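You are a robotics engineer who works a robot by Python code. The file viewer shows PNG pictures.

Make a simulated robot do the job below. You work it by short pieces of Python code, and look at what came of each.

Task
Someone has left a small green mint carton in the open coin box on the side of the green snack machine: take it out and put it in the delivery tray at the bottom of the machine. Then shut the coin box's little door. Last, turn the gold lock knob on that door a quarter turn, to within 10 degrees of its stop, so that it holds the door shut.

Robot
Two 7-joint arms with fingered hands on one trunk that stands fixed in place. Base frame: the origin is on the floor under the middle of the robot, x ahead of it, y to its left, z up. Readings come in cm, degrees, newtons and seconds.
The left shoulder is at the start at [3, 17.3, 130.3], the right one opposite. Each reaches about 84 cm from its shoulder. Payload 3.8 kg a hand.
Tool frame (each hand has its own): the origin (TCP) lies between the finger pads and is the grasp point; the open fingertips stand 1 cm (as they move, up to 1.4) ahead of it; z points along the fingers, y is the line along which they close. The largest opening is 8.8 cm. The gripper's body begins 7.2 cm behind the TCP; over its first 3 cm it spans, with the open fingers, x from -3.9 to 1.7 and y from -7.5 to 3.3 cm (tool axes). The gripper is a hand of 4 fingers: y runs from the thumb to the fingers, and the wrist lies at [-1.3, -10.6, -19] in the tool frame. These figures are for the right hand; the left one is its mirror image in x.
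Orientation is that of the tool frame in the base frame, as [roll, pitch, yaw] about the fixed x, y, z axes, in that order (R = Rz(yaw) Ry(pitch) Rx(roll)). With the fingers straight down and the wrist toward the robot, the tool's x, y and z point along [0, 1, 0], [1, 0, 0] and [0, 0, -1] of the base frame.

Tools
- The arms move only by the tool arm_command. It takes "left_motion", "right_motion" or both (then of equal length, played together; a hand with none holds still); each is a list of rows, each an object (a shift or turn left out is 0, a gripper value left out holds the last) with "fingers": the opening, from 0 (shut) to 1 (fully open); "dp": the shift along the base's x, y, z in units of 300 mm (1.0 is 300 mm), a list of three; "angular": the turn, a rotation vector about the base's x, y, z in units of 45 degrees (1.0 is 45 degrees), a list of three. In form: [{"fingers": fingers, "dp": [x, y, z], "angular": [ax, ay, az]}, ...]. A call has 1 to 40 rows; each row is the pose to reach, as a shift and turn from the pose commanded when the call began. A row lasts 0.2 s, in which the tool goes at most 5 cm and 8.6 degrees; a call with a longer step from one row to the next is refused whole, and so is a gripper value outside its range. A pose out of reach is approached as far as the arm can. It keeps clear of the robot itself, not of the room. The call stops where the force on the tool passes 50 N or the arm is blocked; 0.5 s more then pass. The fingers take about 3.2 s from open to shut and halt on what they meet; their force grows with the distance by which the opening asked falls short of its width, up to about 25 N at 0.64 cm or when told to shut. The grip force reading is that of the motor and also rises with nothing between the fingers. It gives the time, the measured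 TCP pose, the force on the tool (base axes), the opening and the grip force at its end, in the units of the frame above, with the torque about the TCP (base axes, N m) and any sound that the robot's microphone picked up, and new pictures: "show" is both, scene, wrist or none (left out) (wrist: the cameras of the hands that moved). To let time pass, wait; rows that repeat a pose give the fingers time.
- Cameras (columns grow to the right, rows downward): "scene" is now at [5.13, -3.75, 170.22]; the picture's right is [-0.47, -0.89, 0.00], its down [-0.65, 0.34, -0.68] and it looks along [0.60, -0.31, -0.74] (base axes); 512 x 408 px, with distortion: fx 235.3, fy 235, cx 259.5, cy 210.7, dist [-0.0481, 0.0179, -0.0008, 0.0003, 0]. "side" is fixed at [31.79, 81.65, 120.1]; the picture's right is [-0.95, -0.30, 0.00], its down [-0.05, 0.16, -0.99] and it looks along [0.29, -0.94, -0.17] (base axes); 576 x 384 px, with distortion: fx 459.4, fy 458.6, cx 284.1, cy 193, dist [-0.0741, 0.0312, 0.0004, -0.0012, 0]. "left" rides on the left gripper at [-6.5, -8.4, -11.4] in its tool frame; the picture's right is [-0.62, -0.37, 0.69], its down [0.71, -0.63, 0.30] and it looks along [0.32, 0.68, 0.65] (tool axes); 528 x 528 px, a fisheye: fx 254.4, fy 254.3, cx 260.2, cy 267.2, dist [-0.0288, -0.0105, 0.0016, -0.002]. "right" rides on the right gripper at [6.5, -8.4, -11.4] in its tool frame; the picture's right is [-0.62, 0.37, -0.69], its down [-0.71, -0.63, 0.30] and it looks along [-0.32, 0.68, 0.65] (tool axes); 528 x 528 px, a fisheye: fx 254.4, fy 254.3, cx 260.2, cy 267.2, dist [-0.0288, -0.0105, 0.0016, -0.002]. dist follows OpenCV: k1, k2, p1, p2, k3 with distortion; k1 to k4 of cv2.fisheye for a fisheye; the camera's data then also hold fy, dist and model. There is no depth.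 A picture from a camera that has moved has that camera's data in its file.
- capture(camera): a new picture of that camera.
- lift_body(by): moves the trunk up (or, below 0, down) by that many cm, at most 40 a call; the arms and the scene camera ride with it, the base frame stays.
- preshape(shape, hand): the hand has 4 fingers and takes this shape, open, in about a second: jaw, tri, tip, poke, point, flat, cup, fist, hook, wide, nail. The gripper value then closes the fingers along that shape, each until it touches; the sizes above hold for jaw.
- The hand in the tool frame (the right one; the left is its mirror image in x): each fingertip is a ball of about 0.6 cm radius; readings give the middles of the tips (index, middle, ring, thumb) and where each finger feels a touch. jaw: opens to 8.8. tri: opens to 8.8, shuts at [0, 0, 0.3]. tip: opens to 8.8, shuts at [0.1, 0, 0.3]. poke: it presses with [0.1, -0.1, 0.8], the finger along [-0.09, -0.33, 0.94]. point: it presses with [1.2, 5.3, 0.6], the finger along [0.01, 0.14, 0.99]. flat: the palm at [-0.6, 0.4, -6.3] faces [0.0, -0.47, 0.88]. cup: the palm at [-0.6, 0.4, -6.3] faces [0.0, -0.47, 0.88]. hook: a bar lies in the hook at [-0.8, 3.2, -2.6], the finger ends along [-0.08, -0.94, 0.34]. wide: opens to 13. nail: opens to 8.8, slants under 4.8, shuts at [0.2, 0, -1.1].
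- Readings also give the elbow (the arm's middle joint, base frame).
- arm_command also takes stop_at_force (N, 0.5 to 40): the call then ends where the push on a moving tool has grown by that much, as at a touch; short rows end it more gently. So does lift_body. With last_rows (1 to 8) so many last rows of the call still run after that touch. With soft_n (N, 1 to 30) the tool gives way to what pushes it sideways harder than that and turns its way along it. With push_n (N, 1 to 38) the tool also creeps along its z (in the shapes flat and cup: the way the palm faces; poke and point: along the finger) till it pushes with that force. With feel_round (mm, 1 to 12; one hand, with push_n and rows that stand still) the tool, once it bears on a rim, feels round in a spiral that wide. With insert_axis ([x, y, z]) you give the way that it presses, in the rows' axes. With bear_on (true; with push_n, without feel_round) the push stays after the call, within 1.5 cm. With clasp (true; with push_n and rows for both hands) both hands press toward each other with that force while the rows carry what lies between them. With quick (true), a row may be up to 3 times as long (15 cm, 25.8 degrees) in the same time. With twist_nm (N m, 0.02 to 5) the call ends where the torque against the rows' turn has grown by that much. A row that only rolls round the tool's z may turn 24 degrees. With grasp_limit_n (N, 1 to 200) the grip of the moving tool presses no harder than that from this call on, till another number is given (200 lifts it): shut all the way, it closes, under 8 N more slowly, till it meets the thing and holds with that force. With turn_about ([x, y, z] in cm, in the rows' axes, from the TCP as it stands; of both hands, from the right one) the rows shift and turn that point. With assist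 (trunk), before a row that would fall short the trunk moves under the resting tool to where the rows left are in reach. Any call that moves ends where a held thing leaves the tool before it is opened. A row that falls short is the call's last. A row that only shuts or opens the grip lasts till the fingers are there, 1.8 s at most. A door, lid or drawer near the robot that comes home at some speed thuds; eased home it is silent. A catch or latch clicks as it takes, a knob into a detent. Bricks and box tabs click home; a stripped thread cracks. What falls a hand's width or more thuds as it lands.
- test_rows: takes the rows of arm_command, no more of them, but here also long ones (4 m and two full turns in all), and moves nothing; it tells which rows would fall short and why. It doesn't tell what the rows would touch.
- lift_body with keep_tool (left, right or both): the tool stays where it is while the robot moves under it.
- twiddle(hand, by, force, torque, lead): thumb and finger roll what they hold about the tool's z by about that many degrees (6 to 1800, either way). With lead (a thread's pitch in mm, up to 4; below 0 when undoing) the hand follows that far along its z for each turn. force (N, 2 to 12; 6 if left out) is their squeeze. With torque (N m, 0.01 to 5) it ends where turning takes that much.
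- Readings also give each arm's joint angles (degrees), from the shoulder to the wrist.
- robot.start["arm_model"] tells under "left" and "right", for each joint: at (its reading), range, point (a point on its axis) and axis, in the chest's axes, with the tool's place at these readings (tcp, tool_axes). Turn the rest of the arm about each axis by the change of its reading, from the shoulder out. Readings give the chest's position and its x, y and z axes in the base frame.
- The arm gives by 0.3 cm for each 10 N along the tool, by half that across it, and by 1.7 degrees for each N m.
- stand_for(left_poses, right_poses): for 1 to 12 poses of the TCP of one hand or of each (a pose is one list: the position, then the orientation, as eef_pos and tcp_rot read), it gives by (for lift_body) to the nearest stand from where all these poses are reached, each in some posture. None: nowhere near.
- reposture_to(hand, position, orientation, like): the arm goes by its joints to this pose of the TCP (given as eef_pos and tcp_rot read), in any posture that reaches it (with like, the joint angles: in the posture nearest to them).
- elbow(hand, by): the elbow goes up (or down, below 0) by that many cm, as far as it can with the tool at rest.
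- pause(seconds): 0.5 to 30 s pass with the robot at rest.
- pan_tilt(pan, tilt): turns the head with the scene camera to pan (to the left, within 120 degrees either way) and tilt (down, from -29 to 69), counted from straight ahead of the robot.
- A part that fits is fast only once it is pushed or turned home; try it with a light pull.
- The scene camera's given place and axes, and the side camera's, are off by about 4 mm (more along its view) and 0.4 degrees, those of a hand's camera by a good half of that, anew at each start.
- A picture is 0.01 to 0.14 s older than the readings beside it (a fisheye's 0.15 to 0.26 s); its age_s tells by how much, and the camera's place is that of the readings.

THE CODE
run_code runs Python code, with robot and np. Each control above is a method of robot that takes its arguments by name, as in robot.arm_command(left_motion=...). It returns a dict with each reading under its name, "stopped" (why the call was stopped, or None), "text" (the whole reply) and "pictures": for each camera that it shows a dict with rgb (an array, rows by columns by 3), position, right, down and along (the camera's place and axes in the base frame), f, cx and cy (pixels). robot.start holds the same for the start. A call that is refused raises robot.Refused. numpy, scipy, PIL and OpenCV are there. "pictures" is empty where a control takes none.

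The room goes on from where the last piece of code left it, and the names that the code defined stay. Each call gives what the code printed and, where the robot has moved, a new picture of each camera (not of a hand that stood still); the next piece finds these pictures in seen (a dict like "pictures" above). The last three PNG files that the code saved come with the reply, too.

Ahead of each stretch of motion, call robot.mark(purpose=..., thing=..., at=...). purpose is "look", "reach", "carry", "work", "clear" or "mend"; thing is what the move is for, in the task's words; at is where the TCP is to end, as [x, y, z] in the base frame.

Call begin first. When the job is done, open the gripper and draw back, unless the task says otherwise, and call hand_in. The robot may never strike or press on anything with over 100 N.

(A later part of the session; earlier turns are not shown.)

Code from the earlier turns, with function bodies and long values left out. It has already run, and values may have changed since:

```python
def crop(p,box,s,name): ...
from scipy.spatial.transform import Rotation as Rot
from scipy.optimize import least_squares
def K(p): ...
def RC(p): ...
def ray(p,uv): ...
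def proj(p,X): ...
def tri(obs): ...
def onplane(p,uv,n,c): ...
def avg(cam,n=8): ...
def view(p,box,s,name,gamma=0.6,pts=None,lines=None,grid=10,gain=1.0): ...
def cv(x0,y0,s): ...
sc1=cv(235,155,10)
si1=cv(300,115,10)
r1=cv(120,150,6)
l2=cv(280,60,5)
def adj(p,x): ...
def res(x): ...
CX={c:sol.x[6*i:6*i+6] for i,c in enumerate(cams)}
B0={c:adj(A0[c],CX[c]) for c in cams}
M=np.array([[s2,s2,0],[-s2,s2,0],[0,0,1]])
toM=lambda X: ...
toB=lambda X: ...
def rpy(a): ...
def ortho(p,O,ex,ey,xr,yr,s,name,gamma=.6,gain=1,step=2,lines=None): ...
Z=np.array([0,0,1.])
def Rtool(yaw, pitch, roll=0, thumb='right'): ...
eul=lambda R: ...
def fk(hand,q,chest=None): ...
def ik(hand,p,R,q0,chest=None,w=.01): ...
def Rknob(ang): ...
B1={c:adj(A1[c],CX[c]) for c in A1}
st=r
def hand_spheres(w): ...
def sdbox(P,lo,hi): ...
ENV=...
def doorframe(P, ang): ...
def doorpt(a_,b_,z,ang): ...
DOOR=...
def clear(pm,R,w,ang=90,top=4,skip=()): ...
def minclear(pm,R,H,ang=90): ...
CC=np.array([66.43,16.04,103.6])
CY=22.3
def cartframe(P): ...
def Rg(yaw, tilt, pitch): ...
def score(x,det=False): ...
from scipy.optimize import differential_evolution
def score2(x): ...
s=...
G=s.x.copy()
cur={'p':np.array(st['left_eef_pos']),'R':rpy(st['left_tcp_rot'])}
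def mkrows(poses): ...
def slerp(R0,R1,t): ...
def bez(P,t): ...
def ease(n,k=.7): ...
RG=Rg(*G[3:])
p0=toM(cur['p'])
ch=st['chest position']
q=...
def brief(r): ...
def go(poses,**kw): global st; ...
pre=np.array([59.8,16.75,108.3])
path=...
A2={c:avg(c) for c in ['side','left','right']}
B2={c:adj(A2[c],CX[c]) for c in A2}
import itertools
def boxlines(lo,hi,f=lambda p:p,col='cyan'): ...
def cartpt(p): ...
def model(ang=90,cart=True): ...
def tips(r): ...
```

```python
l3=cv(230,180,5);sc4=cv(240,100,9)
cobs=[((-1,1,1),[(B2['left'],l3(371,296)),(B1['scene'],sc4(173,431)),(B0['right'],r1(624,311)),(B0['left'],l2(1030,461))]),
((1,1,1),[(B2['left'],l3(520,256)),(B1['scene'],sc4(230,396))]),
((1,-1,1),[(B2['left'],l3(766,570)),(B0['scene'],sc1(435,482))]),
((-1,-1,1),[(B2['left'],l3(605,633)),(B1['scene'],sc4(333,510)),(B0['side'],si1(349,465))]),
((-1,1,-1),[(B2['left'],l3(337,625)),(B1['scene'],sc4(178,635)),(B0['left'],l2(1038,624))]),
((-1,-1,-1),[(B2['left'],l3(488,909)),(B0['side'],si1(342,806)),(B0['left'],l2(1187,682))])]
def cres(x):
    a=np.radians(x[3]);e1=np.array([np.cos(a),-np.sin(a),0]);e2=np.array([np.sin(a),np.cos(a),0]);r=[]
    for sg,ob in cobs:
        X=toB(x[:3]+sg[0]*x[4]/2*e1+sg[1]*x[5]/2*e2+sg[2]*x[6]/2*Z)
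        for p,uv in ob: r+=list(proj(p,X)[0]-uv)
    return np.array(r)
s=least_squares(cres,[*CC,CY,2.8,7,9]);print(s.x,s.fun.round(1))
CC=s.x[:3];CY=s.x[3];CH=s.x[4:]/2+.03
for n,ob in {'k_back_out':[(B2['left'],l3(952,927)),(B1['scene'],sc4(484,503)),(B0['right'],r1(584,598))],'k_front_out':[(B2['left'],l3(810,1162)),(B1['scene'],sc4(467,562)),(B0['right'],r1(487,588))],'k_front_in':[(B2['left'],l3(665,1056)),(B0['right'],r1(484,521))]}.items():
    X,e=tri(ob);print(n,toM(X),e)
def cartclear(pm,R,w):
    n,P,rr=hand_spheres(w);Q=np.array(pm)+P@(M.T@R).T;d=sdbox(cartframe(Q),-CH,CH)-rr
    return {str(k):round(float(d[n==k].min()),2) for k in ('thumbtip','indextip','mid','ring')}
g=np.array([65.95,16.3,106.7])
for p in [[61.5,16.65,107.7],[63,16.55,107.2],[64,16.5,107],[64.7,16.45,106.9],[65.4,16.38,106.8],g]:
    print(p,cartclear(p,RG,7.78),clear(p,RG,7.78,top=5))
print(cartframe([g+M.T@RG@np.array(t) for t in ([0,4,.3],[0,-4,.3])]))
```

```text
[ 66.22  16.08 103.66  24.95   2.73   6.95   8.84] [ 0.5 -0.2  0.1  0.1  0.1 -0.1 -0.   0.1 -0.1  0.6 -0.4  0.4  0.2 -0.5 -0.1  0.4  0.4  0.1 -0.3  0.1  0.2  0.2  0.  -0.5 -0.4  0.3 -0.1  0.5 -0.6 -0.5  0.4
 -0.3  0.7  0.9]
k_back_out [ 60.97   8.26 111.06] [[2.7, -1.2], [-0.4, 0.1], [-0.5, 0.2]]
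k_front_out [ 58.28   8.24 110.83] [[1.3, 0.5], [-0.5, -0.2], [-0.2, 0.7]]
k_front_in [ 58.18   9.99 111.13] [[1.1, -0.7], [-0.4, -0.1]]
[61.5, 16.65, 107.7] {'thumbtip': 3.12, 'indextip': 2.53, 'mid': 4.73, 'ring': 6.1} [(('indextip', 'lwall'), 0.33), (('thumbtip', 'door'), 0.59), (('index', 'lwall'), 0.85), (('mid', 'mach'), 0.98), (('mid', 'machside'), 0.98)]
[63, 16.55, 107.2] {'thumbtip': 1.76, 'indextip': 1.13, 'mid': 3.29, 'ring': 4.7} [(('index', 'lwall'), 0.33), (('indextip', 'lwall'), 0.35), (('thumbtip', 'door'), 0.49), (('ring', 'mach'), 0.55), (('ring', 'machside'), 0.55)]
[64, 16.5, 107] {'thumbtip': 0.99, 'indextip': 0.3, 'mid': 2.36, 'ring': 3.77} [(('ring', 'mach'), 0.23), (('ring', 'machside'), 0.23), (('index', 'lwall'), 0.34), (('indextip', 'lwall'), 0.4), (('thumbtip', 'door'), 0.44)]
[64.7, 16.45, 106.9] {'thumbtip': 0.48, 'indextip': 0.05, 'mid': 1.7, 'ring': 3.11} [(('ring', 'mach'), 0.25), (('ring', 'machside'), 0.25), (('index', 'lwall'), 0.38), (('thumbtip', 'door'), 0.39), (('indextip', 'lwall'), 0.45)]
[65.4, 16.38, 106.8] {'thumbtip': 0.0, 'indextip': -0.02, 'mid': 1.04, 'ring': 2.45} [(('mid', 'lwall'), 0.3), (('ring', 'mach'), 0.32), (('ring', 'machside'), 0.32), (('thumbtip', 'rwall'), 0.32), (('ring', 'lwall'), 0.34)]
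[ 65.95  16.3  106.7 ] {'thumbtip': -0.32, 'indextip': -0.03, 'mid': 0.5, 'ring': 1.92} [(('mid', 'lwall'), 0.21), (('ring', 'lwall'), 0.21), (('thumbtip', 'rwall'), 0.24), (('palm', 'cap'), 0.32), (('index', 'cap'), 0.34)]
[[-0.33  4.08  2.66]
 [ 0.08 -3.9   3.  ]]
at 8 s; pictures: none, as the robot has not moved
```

```python
RG2=Rg(23.5,2,44)
g=np.array([65.65,16.25,106.55])
for w in (7.78,8.08):
  for p in [[61.5,16.6,107.6],[63,16.5,107.1],[64,16.5,106.85],[64.5,16.5,106.75],[65.1,16.38,106.65],g]:
    print(p,cartclear(p,RG2,w),clear(p,RG2,w,top=6))
print(cartframe([g+M.T@RG2@np.array(t) for t in ([0,4.1,.35],[0,-4.1,.4])]))
print(clear(g,RG2,7.78,top=12))
```

```text
[61.5, 16.6, 107.6] {'thumbtip': 3.22, 'indextip': 2.4, 'mid': 4.71, 'ring': 6.08} [(('indextip', 'lwall'), 0.42), (('thumbtip', 'door'), 0.58), (('index', 'lwall'), 0.83), (('mid', 'mach'), 0.93), (('mid', 'machside'), 0.93), (('ring', 'mach'), 0.98)]
[63, 16.5, 107.1] {'thumbtip': 1.85, 'indextip': 1.0, 'mid': 3.28, 'ring': 4.68} [(('index', 'lwall'), 0.39), (('indextip', 'lwall'), 0.41), (('ring', 'mach'), 0.46), (('ring', 'machside'), 0.46), (('thumbtip', 'door'), 0.48), (('mid', 'mach'), 0.56)]
[64, 16.5, 106.85] {'thumbtip': 1.03, 'indextip': 0.19, 'mid': 2.37, 'ring': 3.77} [(('ring', 'mach'), 0.09), (('ring', 'machside'), 0.09), (('index', 'lwall'), 0.31), (('indextip', 'lwall'), 0.41), (('thumbtip', 'door'), 0.48), (('mid', 'mach'), 0.56)]
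[64.5, 16.5, 106.75] {'thumbtip': 0.65, 'indextip': 0.04, 'mid': 1.92, 'ring': 3.32} [(('ring', 'mach'), 0.07), (('ring', 'machside'), 0.07), (('index', 'lwall'), 0.3), (('indextip', 'lwall'), 0.41), (('mid', 'lwall'), 0.47), (('thumbtip', 'door'), 0.48)]
[65.1, 16.38, 106.65] {'thumbtip': 0.28, 'indextip': -0.05, 'mid': 1.32, 'ring': 2.72} [(('ring', 'mach'), 0.19), (('ring', 'machside'), 0.19), (('thumbtip', 'door'), 0.36), (('ring', 'lwall'), 0.37), (('thumbtip', 'rwall'), 0.37), (('mid', 'lwall'), 0.38)]
[ 65.65  16.25 106.55] {'thumbtip': -0.06, 'indextip': -0.16, 'mid': 0.77, 'ring': 2.17} [(('thumbtip', 'rwall'), 0.23), (('mid', 'lwall'), 0.26), (('ring', 'lwall'), 0.31), (('ring', 'mach'), 0.32), (('ring', 'machside'), 0.32), (('thumbtip', 'door'), 0.36)]
[61.5, 16.6, 107.6] {'thumbtip': 3.32, 'indextip': 2.4, 'mid': 4.71, 'ring': 6.08} [(('indextip', 'lwall'), 0.28), (('thumbtip', 'door'), 0.45), (('index', 'lwall'), 0.73), (('mid', 'mach'), 0.93), (('mid', 'machside'), 0.93), (('ring', 'mach'), 0.98)]
[63, 16.5, 107.1] {'thumbtip': 1.97, 'indextip': 1.01, 'mid': 3.28, 'ring': 4.68} [(('index', 'lwall'), 0.3), (('indextip', 'lwall'), 0.32), (('thumbtip', 'door'), 0.35), (('ring', 'mach'), 0.46), (('ring', 'machside'), 0.46), (('mid', 'mach'), 0.56)]
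[64, 16.5, 106.85] {'thumbtip': 1.17, 'indextip': 0.28, 'mid': 2.37, 'ring': 3.77} [(('ring', 'mach'), 0.09), (('ring', 'machside'), 0.09), (('index', 'lwall'), 0.27), (('indextip', 'lwall'), 0.32), (('thumbtip', 'door'), 0.35), (('mid', 'mach'), 0.56)]
[64.5, 16.5, 106.75] {'thumbtip': 0.78, 'indextip': 0.18, 'mid': 1.92, 'ring': 3.32} [(('ring', 'mach'), 0.07), (('ring', 'machside'), 0.07), (('index', 'lwall'), 0.27), (('indextip', 'lwall'), 0.32), (('thumbtip', 'door'), 0.35), (('mid', 'lwall'), 0.47)]
[65.1, 16.38, 106.65] {'thumbtip': 0.38, 'indextip': 0.07, 'mid': 1.32, 'ring': 2.72} [(('ring', 'mach'), 0.19), (('ring', 'machside'), 0.19), (('thumbtip', 'door'), 0.23), (('thumbtip', 'rwall'), 0.24), (('index', 'lwall'), 0.37), (('ring', 'lwall'), 0.37)]
[ 65.65  16.25 106.55] {'thumbtip': 0.03, 'indextip': -0.06, 'mid': 0.77, 'ring': 2.17} [(('thumbtip', 'rwall'), 0.1), (('thumbtip', 'door'), 0.21), (('mid', 'lwall'), 0.26), (('ring', 'lwall'), 0.31), (('ring', 'mach'), 0.32), (('ring', 'machside'), 0.32)]
[[-0.44  4.01  2.5 ]
 [-0.2  -4.18  2.76]]
[(('thumbtip', 'rwall'), 0.23), (('mid', 'lwall'), 0.26), (('ring', 'lwall'), 0.31), (('ring', 'mach'), 0.32), (('ring', 'machside'), 0.32), (('thumbtip', 'door'), 0.36), (('flange', 'door'), 0.4), (('index', 'lwall'), 0.5), (('indextip', 'lwall'), 0.66), (('index', 'cap'), 0.68), (('palm', 'cap'), 0.74), (('mid', 'mach'), 0.81)]
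at 8 s; pictures: none, as the robot has not moved
```

```python
def sync():
    cur['p']=np.array(st['left_eef_pos']);cur['R']=rpy(st['left_tcp_rot'])
sync()
RG2=Rg(24,2,44);g=np.array([65.65,16.32,106.55])
pts=[[60.5,16.65,107.9],[61.5,16.6,107.6],[62.3,16.55,107.35],[63.1,16.5,107.1],[64,16.5,106.85],[64.6,16.48,106.75],[65.15,16.4,106.65],g]
R0=cur['R']
path=[(np.array(p),slerp(R0,RG2,min(1,(i+1)/4)),.905) for i,p in enumerate(pts)]
r=go(path,stop_at_force=5)
A3={c:avg(c,5) for c in ['left','right','side']};B3={c:adj(A3[c],CX[c]) for c in A3}
print(toM(tips(st)),cartframe(toM(tips(st))))
view(B3['left'],(150,170,400,440),4,'a.png',gain=2.5,lines=boxlines(-CH,CH,cartpt,'magenta'),pts=tips(st),grid=20)
view(B3['right'],(120,130,310,300),5,'b.png',gain=2,lines=boxlines(-CH,CH,cartpt,'magenta'),pts=tips(st))
view(B3['side'],(295,95,400,215),8,'c.png',gain=1.5,lines=boxlines(-CH,CH,cartpt,'magenta'),pts=tips(st))
```

```text
stopped: None t 10.9
TCP M [ 65.54  16.36 106.87] rot err [-0.23 -0.16 -0.33] F(M) [-0.64  0.64  0.9 ] T(M) [-0.01  0.01  0.02]
left_tcp_rot: [-176.9, 46.2, 112.9]
left_grip_width: 7.84
left_grasp_force: 0.1
left_shape: tip
left_fingertips: [[0.05, 4.55, 0.27], [0.82, -0.31, -4.02], [2.15, -0.62, -4.7], [0.01, -4.58, 0.09]]
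left_joint angles: [-61.6, 74.7, -38.2, 50.1, -1.1, 24.3, 91.1]
left_elbow: [20.0, -5.87, 123.01]
left joints allow a turn about the tool's z of: [110.0, -20.0]
chest position: [0.04, -0.01, 108.17]
right [32.38, -37.48, 127.73] [-0.4, 0.9, -0.3]
[[ 67.56  20.42 106.48]
 [ 62.29  17.58 109.07]
 [ 60.86  17.86 108.59]
 [ 63.71  12.16 106.97]] [[-0.62  4.5   2.82]
 [-4.2  -0.3   5.41]
 [-5.61 -0.64  4.93]
 [-0.63 -4.61  3.31]]
at 11 s; pictures: scene, left, side, a.png, b.png, c.png
```

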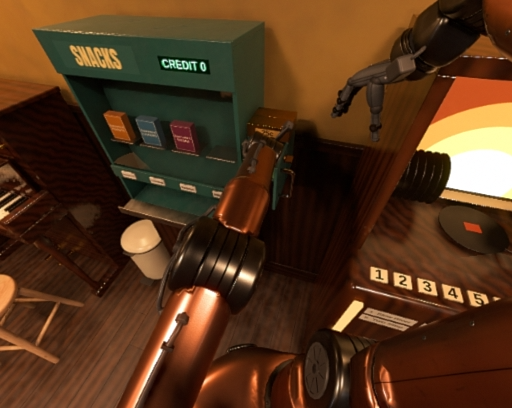

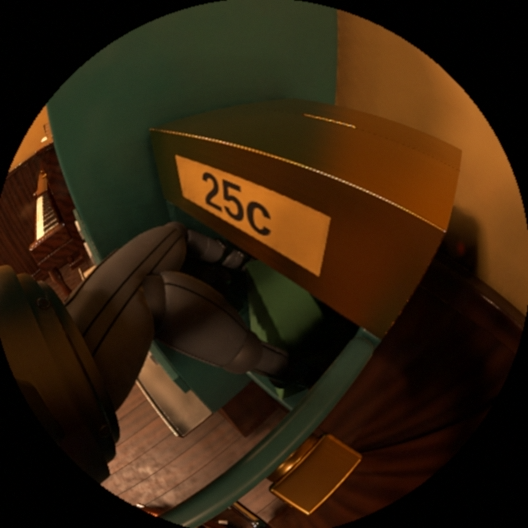

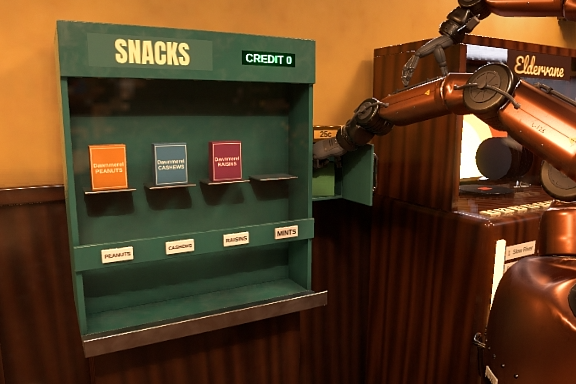

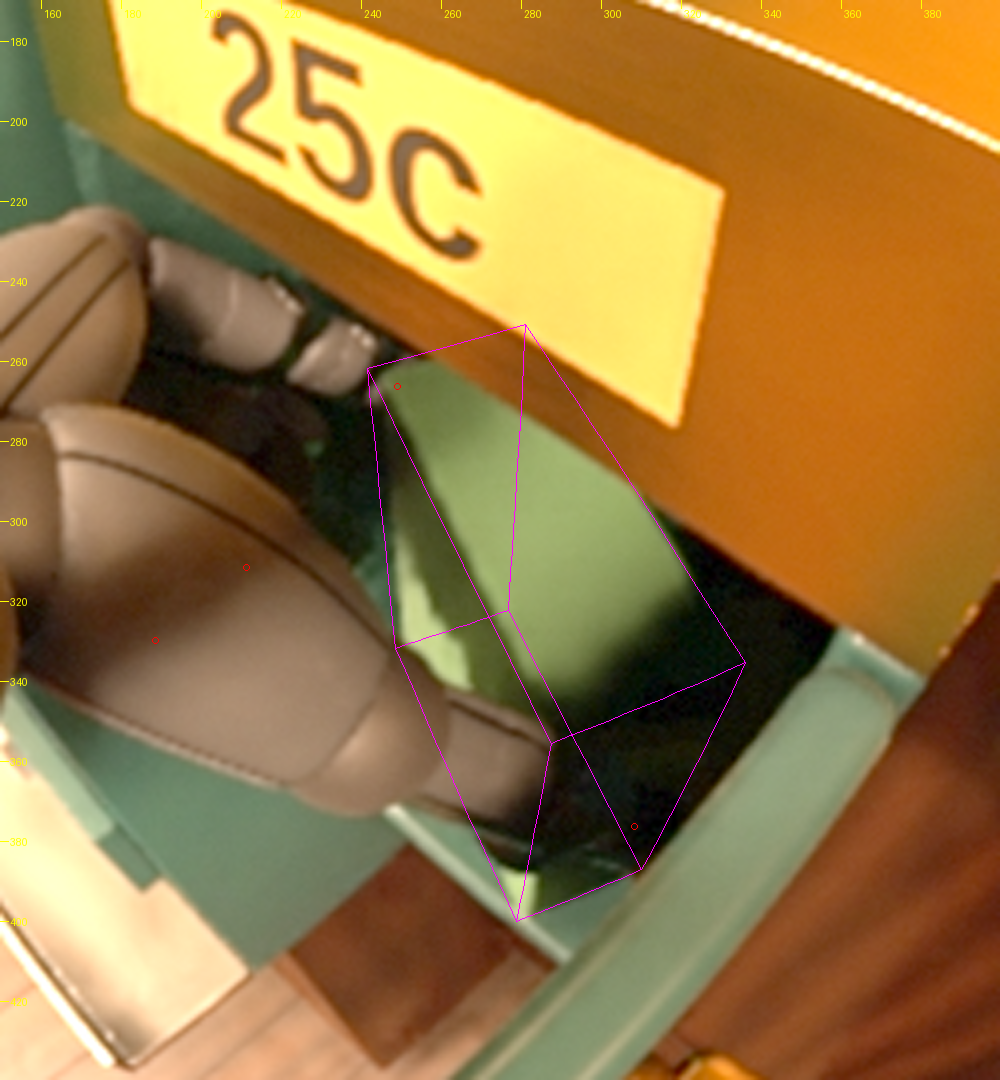

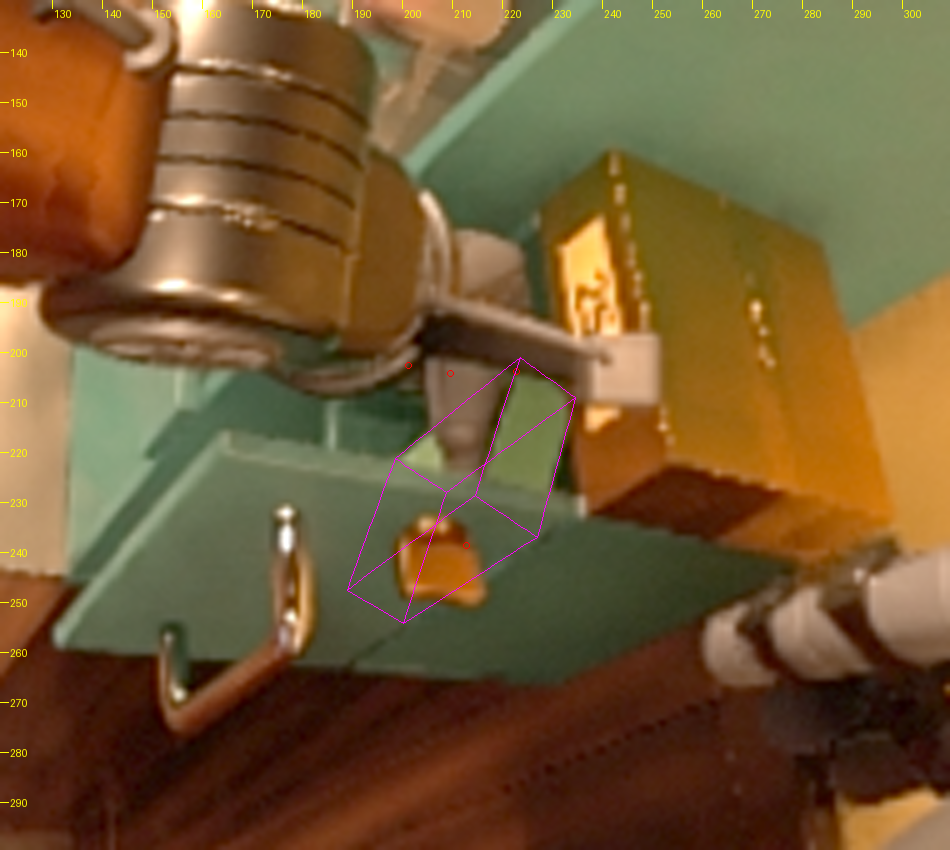

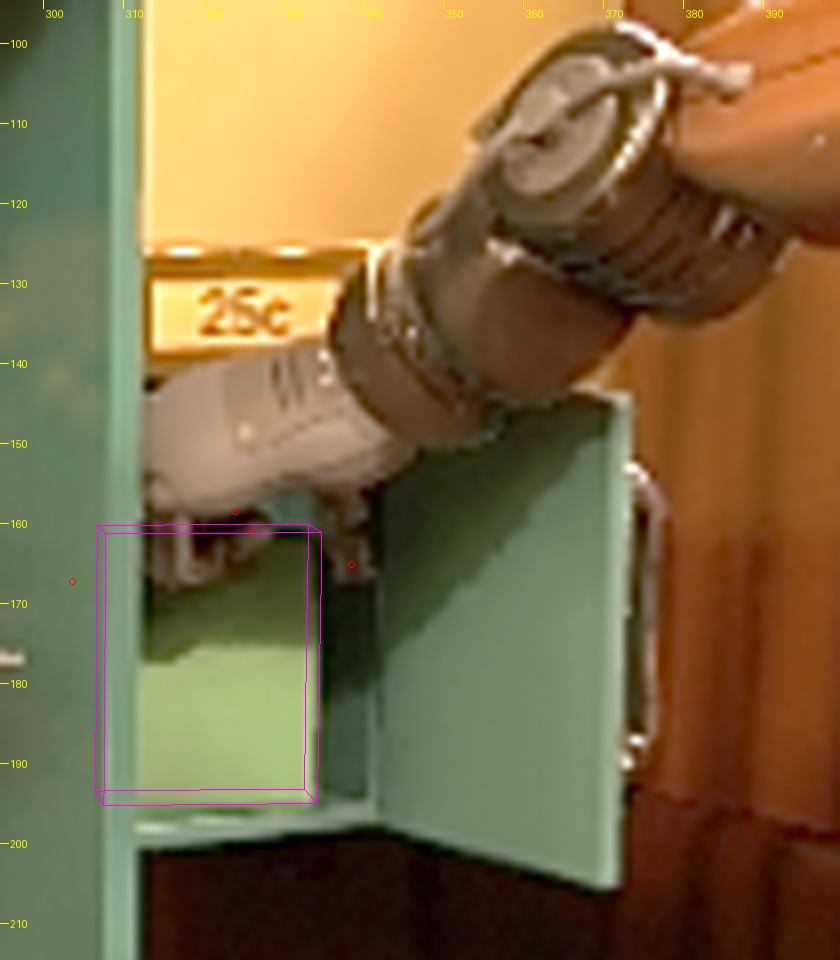

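```python
g2=g+[.25,-.1,-.1]
r=go([(g2,RG2,.905),(g2,RG2,0.)],grasp_limit_n=8)
A4={c:avg(c,5) for c in ['left','side']};B4={c:adj(A4[c],CX[c]) for c in A4}
print(cartframe(toM(tips(st))))
view(B4['left'],(150,170,400,440),4,'a.png',gain=4,lines=boxlines(-CH,CH,cartpt,'magenta'),pts=tips(st),grid=20)
view(B4['side'],(295,95,400,215),8,'c.png',gain=2,lines=boxlines(-CH,CH,cartpt,'magenta'),pts=tips(st))
```

```text
stopped: None t 12.4
TCP M [ 65.69  16.48 106.69] rot err [-0.23 -0.16 -0.33] F(M) [-0.   -0.14  0.1 ] T(M) [-0.04  0.01 -0.02]
left_tcp_rot: [-176.9, 46.2, 112.9]
left_grip_width: 6.71
left_grasp_force: 8.5
left_shape: tip
left_fingertips: [[0.07, 3.87, 0.41], [0.82, -0.33, -4.51], [2.13, -0.56, -5.04], [-0.02, -4.0, 0.27]]
left_touch: [[0.02, 3.39, 0.38], -, -, [0.06, -3.51, 0.06]]
left_joint angles: [-61.0, 75.6, -38.1, 48.2, -1.0, 25.2, 91.1]
left_elbow: [20.45, -6.15, 122.69]
left joints allow a turn about the tool's z of: [110.0, -20.0]
chest position: [0.05, -0.02, 108.17]
right [32.39, -37.49, 127.72] [-0.3, -0.2, 0.2]
[[-0.44  3.99  2.55]
 [-4.47 -0.14  5.57]
 [-5.76 -0.41  5.  ]
 [-0.4  -3.87  3.01]]
at 12 s; pictures: scene, left, side, a.png, c.png
```

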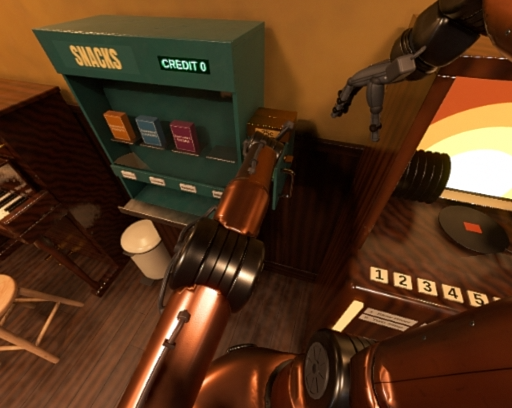

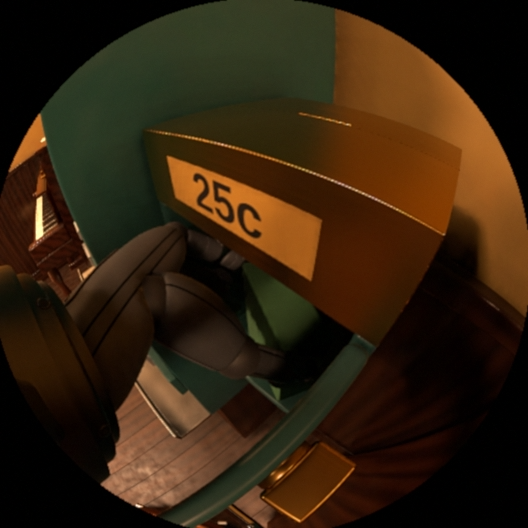

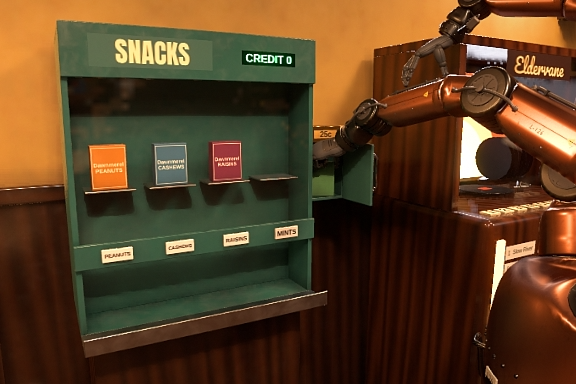

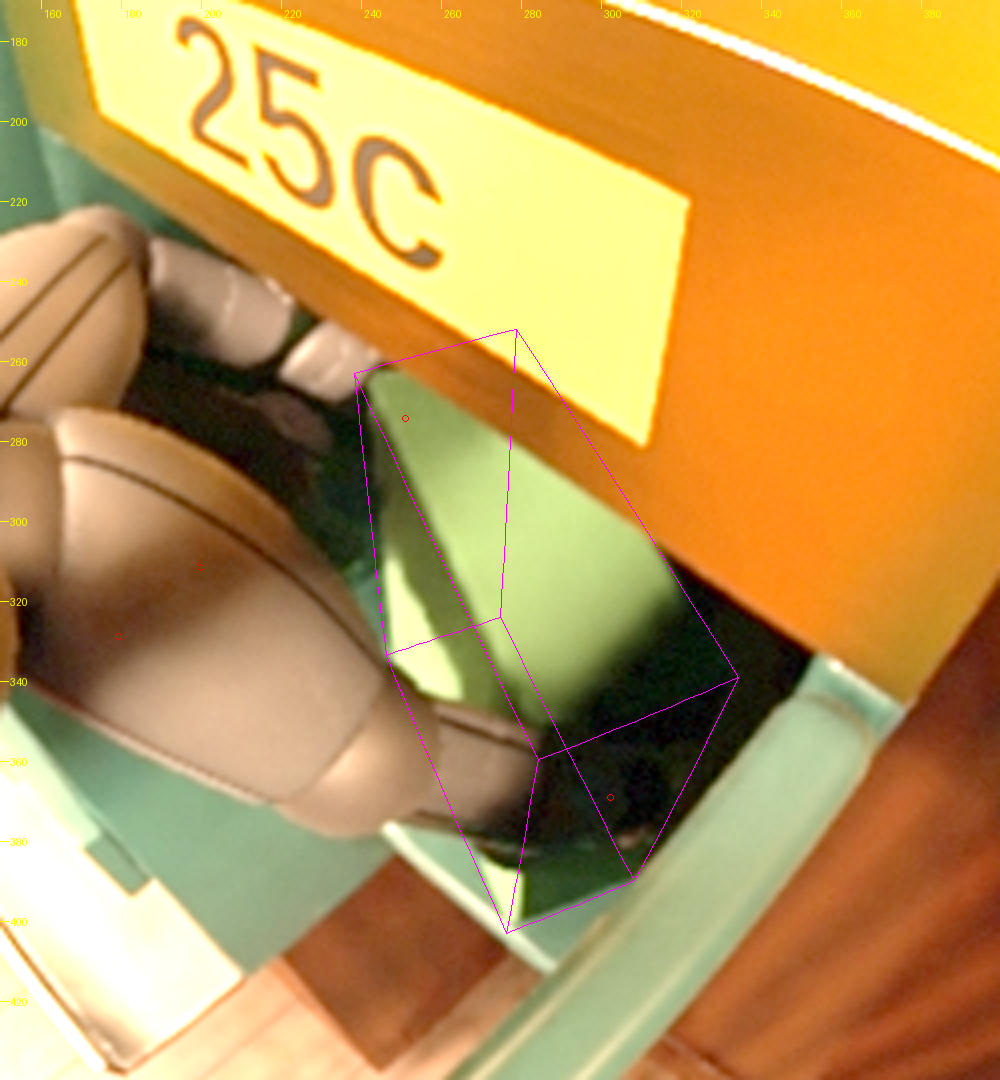

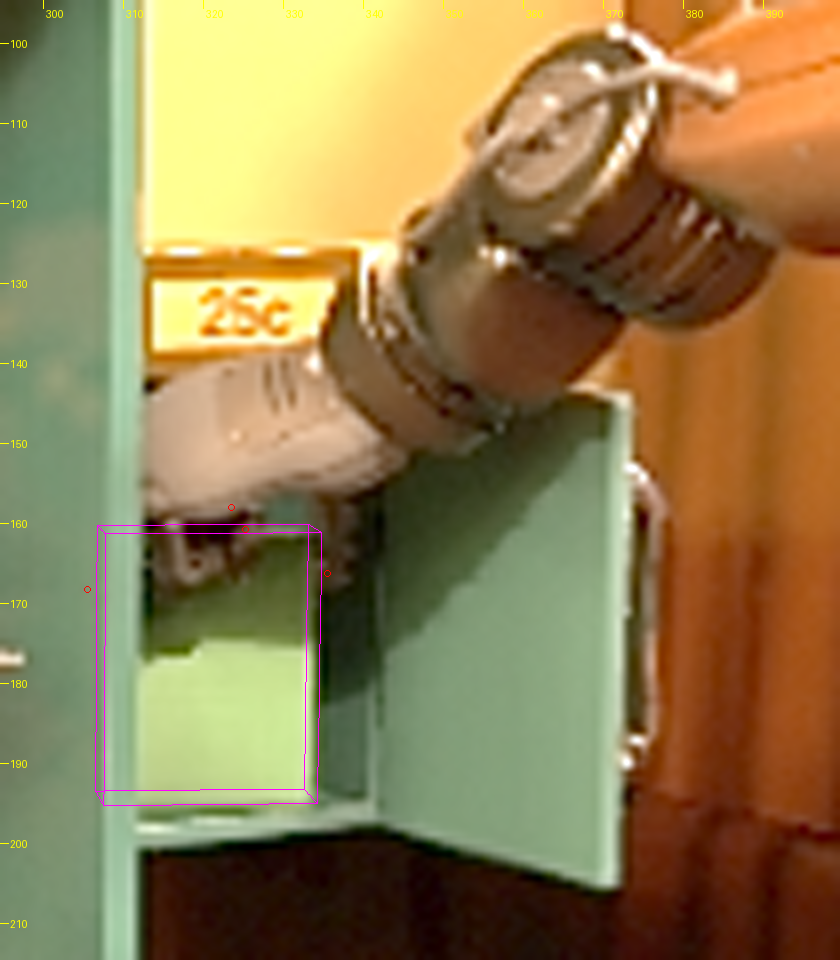

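```python
pg=toM(st['left_eef_pos']);Rgm=M.T@rpy(st['left_tcp_rot'])
cpts=np.array([cartpt(np.array(s_)*CH) for s_ in itertools.product([-1,1],[-1,-.5,0,.5,1],[-1,-.5,0,.5,1])]);CT=(cpts-pg)@Rgm
def cclear(pm,R):
    Q=pm+CT@(M.T@R).T;D=doorframe(Q,90)
    return min((round(float(sdbox(D if k in DOOR else Q,lo,hi).min()),2),k) for k,(lo,hi) in list(ENV.items())+list(DOOR.items()))
from scipy.interpolate import PchipInterpolator
c0=toM(cur['p']);RP=Rg(0,2,44)
ks=[0,2,5,9,13,18,24,29]
W=np.array([c0,c0+[-.6,0,.45],[62.6,16.35,107.5],[57,16.7,107.8],[52.3,20,107],[52.3,29,101],[53.9,34.5,91.5],[54.6,35.5,86.6]])
f=PchipInterpolator(ks,W);fr=PchipInterpolator([0,11,26,29],[0,0,1,1])
path=[(f(i),slerp(RG2,RP,float(fr(i)))) for i in range(1,30)]
q=st['left_joint angles'];ch=st['chest position']
for p,R in path:
    q,e=ik('left',toB(p),R,q,ch);pts=fk('left',q,ch)[2]
    print(p,clear(p,R,6.9,top=1),cclear(p,R),q.round(),toM(pts[3]).round(),toM(pts[5]).round())
print(robot.test_rows(left_motion=mkrows(path+[([58.5,35.5,84],RP)]))['text'])
print(clear([58.5,35.5,84],RP,8.8))
```

```text
[ 65.69  16.22 106.68] [(('mid', 'lwall'), 0.26)] (0.08, 'floor') [-62.  76. -39.  48.  -1.  26.  92.] [ 19.  10. 122.] [ 48.  13. 119.]
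[ 65.3   16.22 106.9 ] [(('ring', 'mach'), 0.3)] (0.3, 'floor') [-62.  75. -39.  50.  -1.  25.  92.] [ 18.  10. 123.] [ 48.  13. 120.]
[ 64.65  16.24 107.13] [(('ring', 'mach'), 0.28)] (0.53, 'floor') [-63.  73. -39.  54.  -1.  23.  92.] [ 18.   9. 124.] [ 47.  13. 120.]
[ 63.69  16.29 107.34] [(('ring', 'mach'), 0.32)] (0.74, 'floor') [-65.  71. -39.  58.  -1.  21.  91.] [ 17.   9. 125.] [ 46.  13. 120.]
[ 62.6   16.35 107.5 ] [(('mid', 'mach'), 0.71)] (0.91, 'floor') [-66.  69. -40.  63.  -2.  19.  91.] [ 16.   9. 126.] [ 45.  13. 120.]
[ 61.35  16.41 107.61] [(('thumbtip', 'door'), 0.81)] (0.99, 'door') [-68.  67. -40.  68.  -2.  17.  92.] [ 15.   8. 127.] [ 44.  13. 120.]
[ 59.9   16.47 107.71] [(('thumbtip', 'door'), 0.88)] (1.05, 'door') [-70.  64. -41.  73.  -2.  15.  92.] [ 14.   8. 129.] [ 42.  13. 120.]
[ 58.39  16.57 107.77] [(('thumbtip', 'door'), 0.97)] (1.15, 'door') [-72.  62. -42.  78.  -2.  12.  92.] [ 13.   7. 130.] [ 41.  13. 120.]
[ 57.   16.7 107.8] [(('thumbtip', 'door'), 1.1)] (1.28, 'door') [-74.  60. -43.  83.  -3.  10.  92.] [ 12.   7. 131.] [ 40.  13. 120.]
[ 55.55  17.1  107.74] [(('thumbtip', 'door'), 1.5)] (1.68, 'door') [-75.  58. -44.  87.  -3.   8.  91.] [ 11.   7. 132.] [ 38.  14. 120.]
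[ 54.01  17.87 107.57] [(('thumbtip', 'door'), 2.27)] (2.45, 'door') [-76.  56. -44.  92.  -4.   5.  91.] [ 10.   7. 132.] [ 37.  14. 120.]
[ 52.79  18.89 107.31] [(('thumbtip', 'door'), 3.28)] (3.47, 'door') [-76.  54. -45.  95.  -4.   3.  90.] [ 10.   8. 133.] [ 35.  15. 120.]
[ 52.3  20.  107. ] [(('thumbtip', 'door'), 4.41)] (3.62, 'mach') [-75.  54. -46.  97.  -4.   2.  90.] [ 10.   8. 133.] [ 35.  16. 120.]
[ 52.3   21.45 106.38] [(('indextip', 'mach'), 4.52)] (3.63, 'mach') [-74.  54. -46.  97.  -4.   2.  90.] [ 10.   8. 133.] [ 35.  17. 119.]
[ 52.3   23.38 105.3 ] [(('indextip', 'mach'), 4.63)] (3.44, 'bar') [-72.  55. -46.  97.  -4.   0.  91.] [ 11.   9. 132.] [ 35.  19. 118.]
[ 52.3   25.48 103.93] [(('indextip', 'mach'), 4.76)] (2.64, 'bar') [-70.  57. -47.  96.  -3.  -1.  91.] [ 12.   9. 132.] [ 35.  20. 117.]
[ 52.3   27.46 102.44] [(('indextip', 'mach'), 4.91)] (2.42, 'bar') [-69.  59. -47.  96.  -2.  -2.  92.] [ 13.  10. 131.] [ 36.  22. 115.]
[ 52.3  29.  101. ] [(('indextip', 'mach'), 5.07)] (2.54, 'bar') [-68.  62. -49.  95.  -1.  -3.  93.] [ 14.  10. 130.] [ 36.  22. 114.]
[52.39 30.21 99.52] [(('indextip', 'mach'), 5.14)] (2.55, 'bar') [-67.  65. -50.  95.   1.  -4.  95.] [ 15.   9. 128.] [ 36.  23. 112.]
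[52.63 31.37 97.86] [(('indextip', 'bar'), 4.26)] (2.43, 'bar') [-67.  68. -51.  93.   3.  -4.  96.] [ 16.   9. 127.] [ 37.  23. 110.]
[52.96 32.43 96.13] [(('indextip', 'bar'), 3.46)] (2.21, 'bar') [-66.  72. -52.  91.   5.  -3.  98.] [ 17.   9. 125.] [ 37.  24. 109.]
[53.32 33.33 94.43] [(('indextip', 'bar'), 3.16)] (1.96, 'bar') [-65.  76. -53.  89.   7.  -3. 100.] [ 18.   9. 123.] [ 38.  24. 107.]
[53.66 34.04 92.85] [(('indextip', 'bar'), 2.95)] (1.71, 'bar') [-64.  79. -54.  87.   9.  -2. 101.] [ 19.   9. 122.] [ 39.  25. 105.]
[53.9 34.5 91.5] [(('indextip', 'bar'), 2.8)] (1.55, 'bar') [-64.  82. -55.  85.  10.  -2. 103.] [ 19.   9. 120.] [ 39.  25. 104.]
[54.08 34.81 90.33] [(('indextip', 'bar'), 2.68)] (1.42, 'bar') [-63.  84. -56.  84.  12.  -1. 104.] [ 20.   9. 119.] [ 39.  25. 103.]
[54.24 35.08 89.25] [(('indextip', 'bar'), 2.7)] (1.28, 'bar') [-63.  86. -56.  82.  12.  -2. 104.] [ 20.   9. 118.] [ 40.  25. 102.]
[54.38 35.3  88.26] [(('thumbtip', 'bar'), 2.99)] (1.21, 'bar') [-62.  87. -56.  81.  13.  -2. 105.] [ 21.   9. 117.] [ 40.  25. 101.]
[54.5  35.45 87.37] [(('thumbtip', 'bar'), 3.41)] (1.66, 'bar') [-61.  89. -56.  81.  13.  -2. 105.] [ 21.   9. 116.] [ 40.  25. 100.]
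[54.6 35.5 86.6] [(('thumbtip', 'bar'), 3.87)] (1.66, 'lip') [-61.  90. -56.  80.  13.  -2. 106.] [ 21.   9. 116.] [40. 25. 99.]
every row is in reach
left fingertips at the last pose, as now bent (base frame): [[69.4, -13.6, 83.8], [63.6, -13.5, 86.7], [62.5, -12.8, 86.2], [63.8, -19.0, 84.1]]
[(('cam', 'bar'), 2.4), (('index', 'bar'), 2.41), (('thumb', 'bar'), 2.83), (('palm', 'bar'), 2.93)]
at 12 s; pictures: scene, side
```

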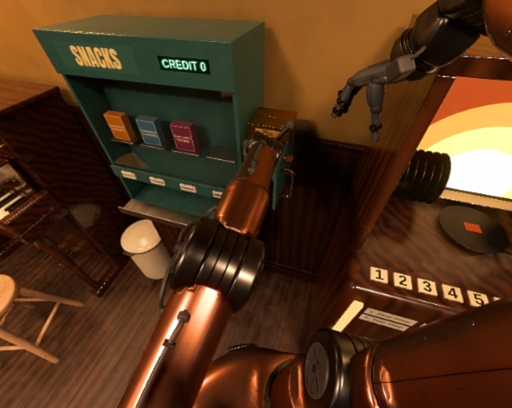

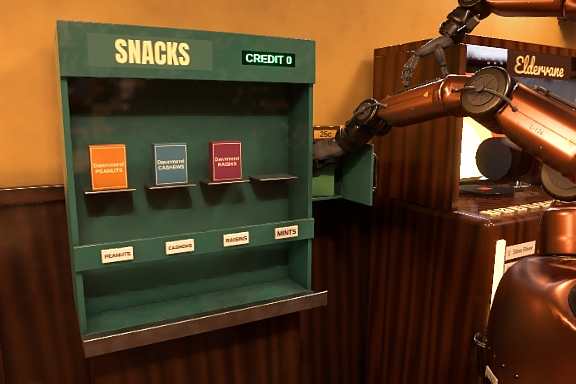

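```python
W=np.array([c0,c0+[-.5,0,.65],[62.6,16.35,107.6],[57,16.7,107.8],[52.3,20,107],[52.3,29,101],[53.3,34.5,91.5],[54.8,35.5,86.4]])
f=PchipInterpolator(ks,W)
path=[(f(i),slerp(RG2,RP,float(fr(i)))) for i in range(1,30)]
robot.mark(purpose='carry',thing='small green mint carton',at=toB([58.3,35.5,84]).tolist())
r=go(path)
A5={c:avg(c,5) for c in ['left','side','scene']};B5={c:adj(A5[c],CX[c]) for c in A5}
def held(p): return toM(st['left_eef_pos'])+M.T@rpy(st['left_tcp_rot'])@((cartpt(p)-pg)@Rgm)
TL=[(toB([u,22.85,z]),toB([u,77,z])) for u,z in [(59.1,76.55),(51.9,78.5),(68.7,76.5)]]
view(B5['left'],(150,100,480,500),3,'a.png',gain=2,lines=boxlines(-CH,CH,held,'magenta')+TL,pts=tips(st),grid=20)
view(B5['side'],(230,210,350,330),8,'c.png',gain=1.5,lines=boxlines(-CH,CH,held,'magenta')+TL,pts=tips(st))
```

```text
stopped: None t 18.6
TCP M [54.51 35.55 86.71] rot err [-0.01 -0.24 -0.29] F(M) [ 0.21 -0.07 -0.9 ] T(M) [0. 0. 0.]
left_tcp_rot: [-177.1, 46.2, 136.8]
left_grip_width: 6.49
left_grasp_force: 7.7
left_shape: tip
left_fingertips: [[0.01, 3.81, 0.34], [0.76, -0.2, -4.89], [2.12, -0.31, -5.49], [-0.02, -4.0, 0.27]]
left_touch: [[-0.02, 3.39, 0.31], -, -, [0.04, -3.51, 0.05]]
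left_joint angles: [-60.5, 89.4, -55.2, 80.0, 18.0, -3.2, 100.1]
left_elbow: [21.55, -8.41, 116.11]
left joints allow a turn about the tool's z of: [190.0, -90.0]
chest position: [0.06, -0.02, 108.17]
right [32.4, -37.48, 127.72] [0.8, 0.0, -0.4]
at 19 s; pictures: scene, left, side, a.png, c.png
```

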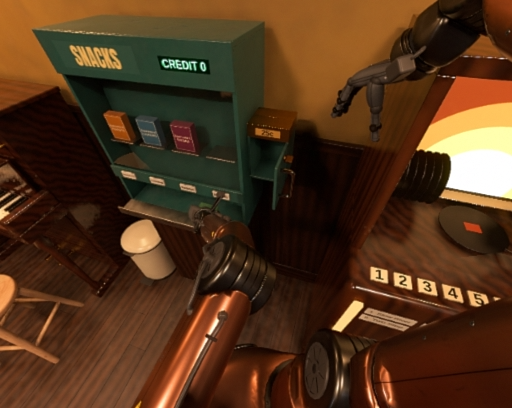

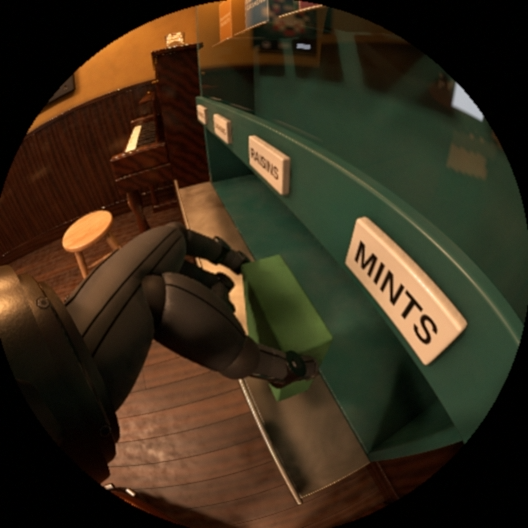

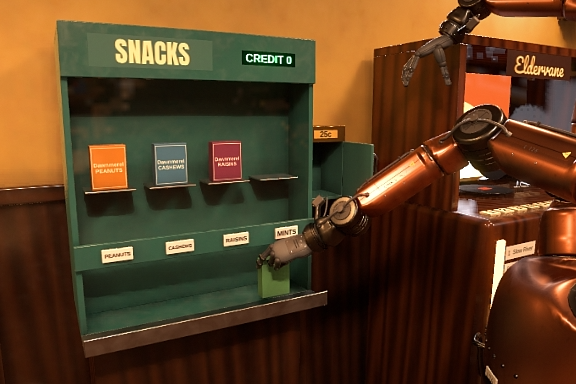

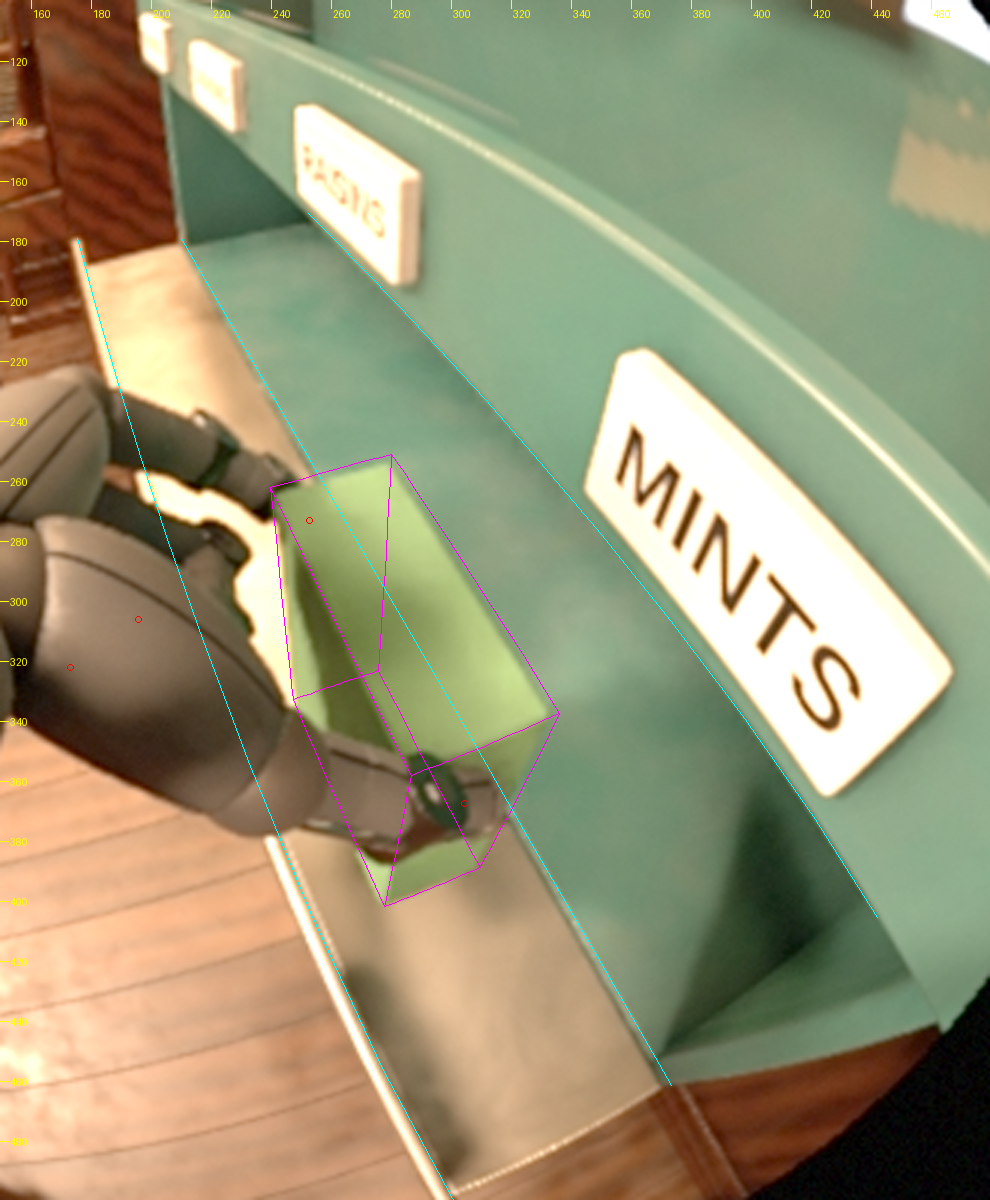

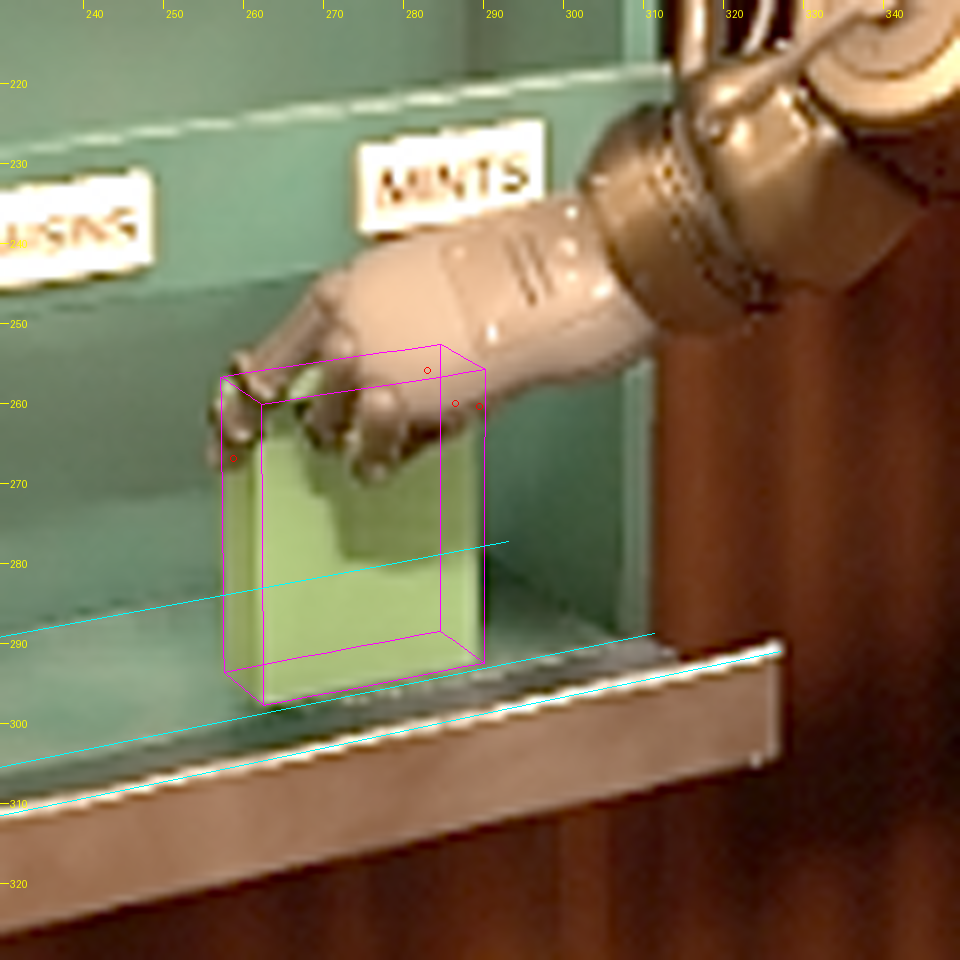

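```python
sync();p0=toM(cur['p']);RP=cur['R']
e=np.array([58.2,35.55,84.55])
path=[(bez([p0,[56.5,35.55,85.4],[58.2,35.55,85.3],e],t),RP) for t in np.linspace(0,1,8)[1:]]+[(e-[0,0,.2*i],RP) for i in range(1,7)]
r=go(path,stop_at_force=2.5)
print('carton bottom',held(np.array([0,0,-CH[2]])))
A5={c:avg(c,5) for c in ['left','side']};B5={c:adj(A5[c],CX[c]) for c in A5}
view(B5['left'],(150,100,480,500),3,'a.png',gain=2,lines=boxlines(-CH,CH,held,'magenta')+TL,pts=tips(st),grid=20)
view(B5['side'],(230,210,350,330),8,'c.png',gain=1.5,pts=tips(st))
```

```text
stopped: stopped in row 11 (left hand): the force on the tool changed by as much as was asked; the commanded pose now lies on the row's line, as far along as the tool got t 21.9
TCP M [58.35 35.64 84.05] rot err [0. 0. 0.] F(M) [-0.21  0.07  0.5 ] T(M) [-0.04  0.04  0.03]
left_tcp_rot: [-177.1, 46.2, 136.8]
left_grip_width: 6.49
left_grasp_force: 8.1
left_shape: tip
left_fingertips: [[0.01, 3.81, 0.34], [0.76, -0.2, -4.89], [2.12, -0.31, -5.49], [-0.02, -4.0, 0.27]]
left_touch: [[0.01, 3.36, 0.3], -, -, [-0.14, -3.55, 0.06]]
left_joint angles: [-56.6, 98.3, -59.9, 64.6, 21.7, 4.5, 103.1]
left_elbow: [22.94, -8.27, 110.75]
left joints allow a turn about the tool's z of: [150.0, -50.0]
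chest position: [0.04, -0.01, 108.17]
stopped in row 11 (left hand): the force on the tool changed by as much as was asked; the commanded pose now lies on the row's line, as far along as the tool got
right [32.37, -37.48, 127.73] [0.4, 0.5, -0.3]
carton bottom [59.   35.51 76.57]
at 22 s; pictures: scene, left, side, a.png, c.png
```

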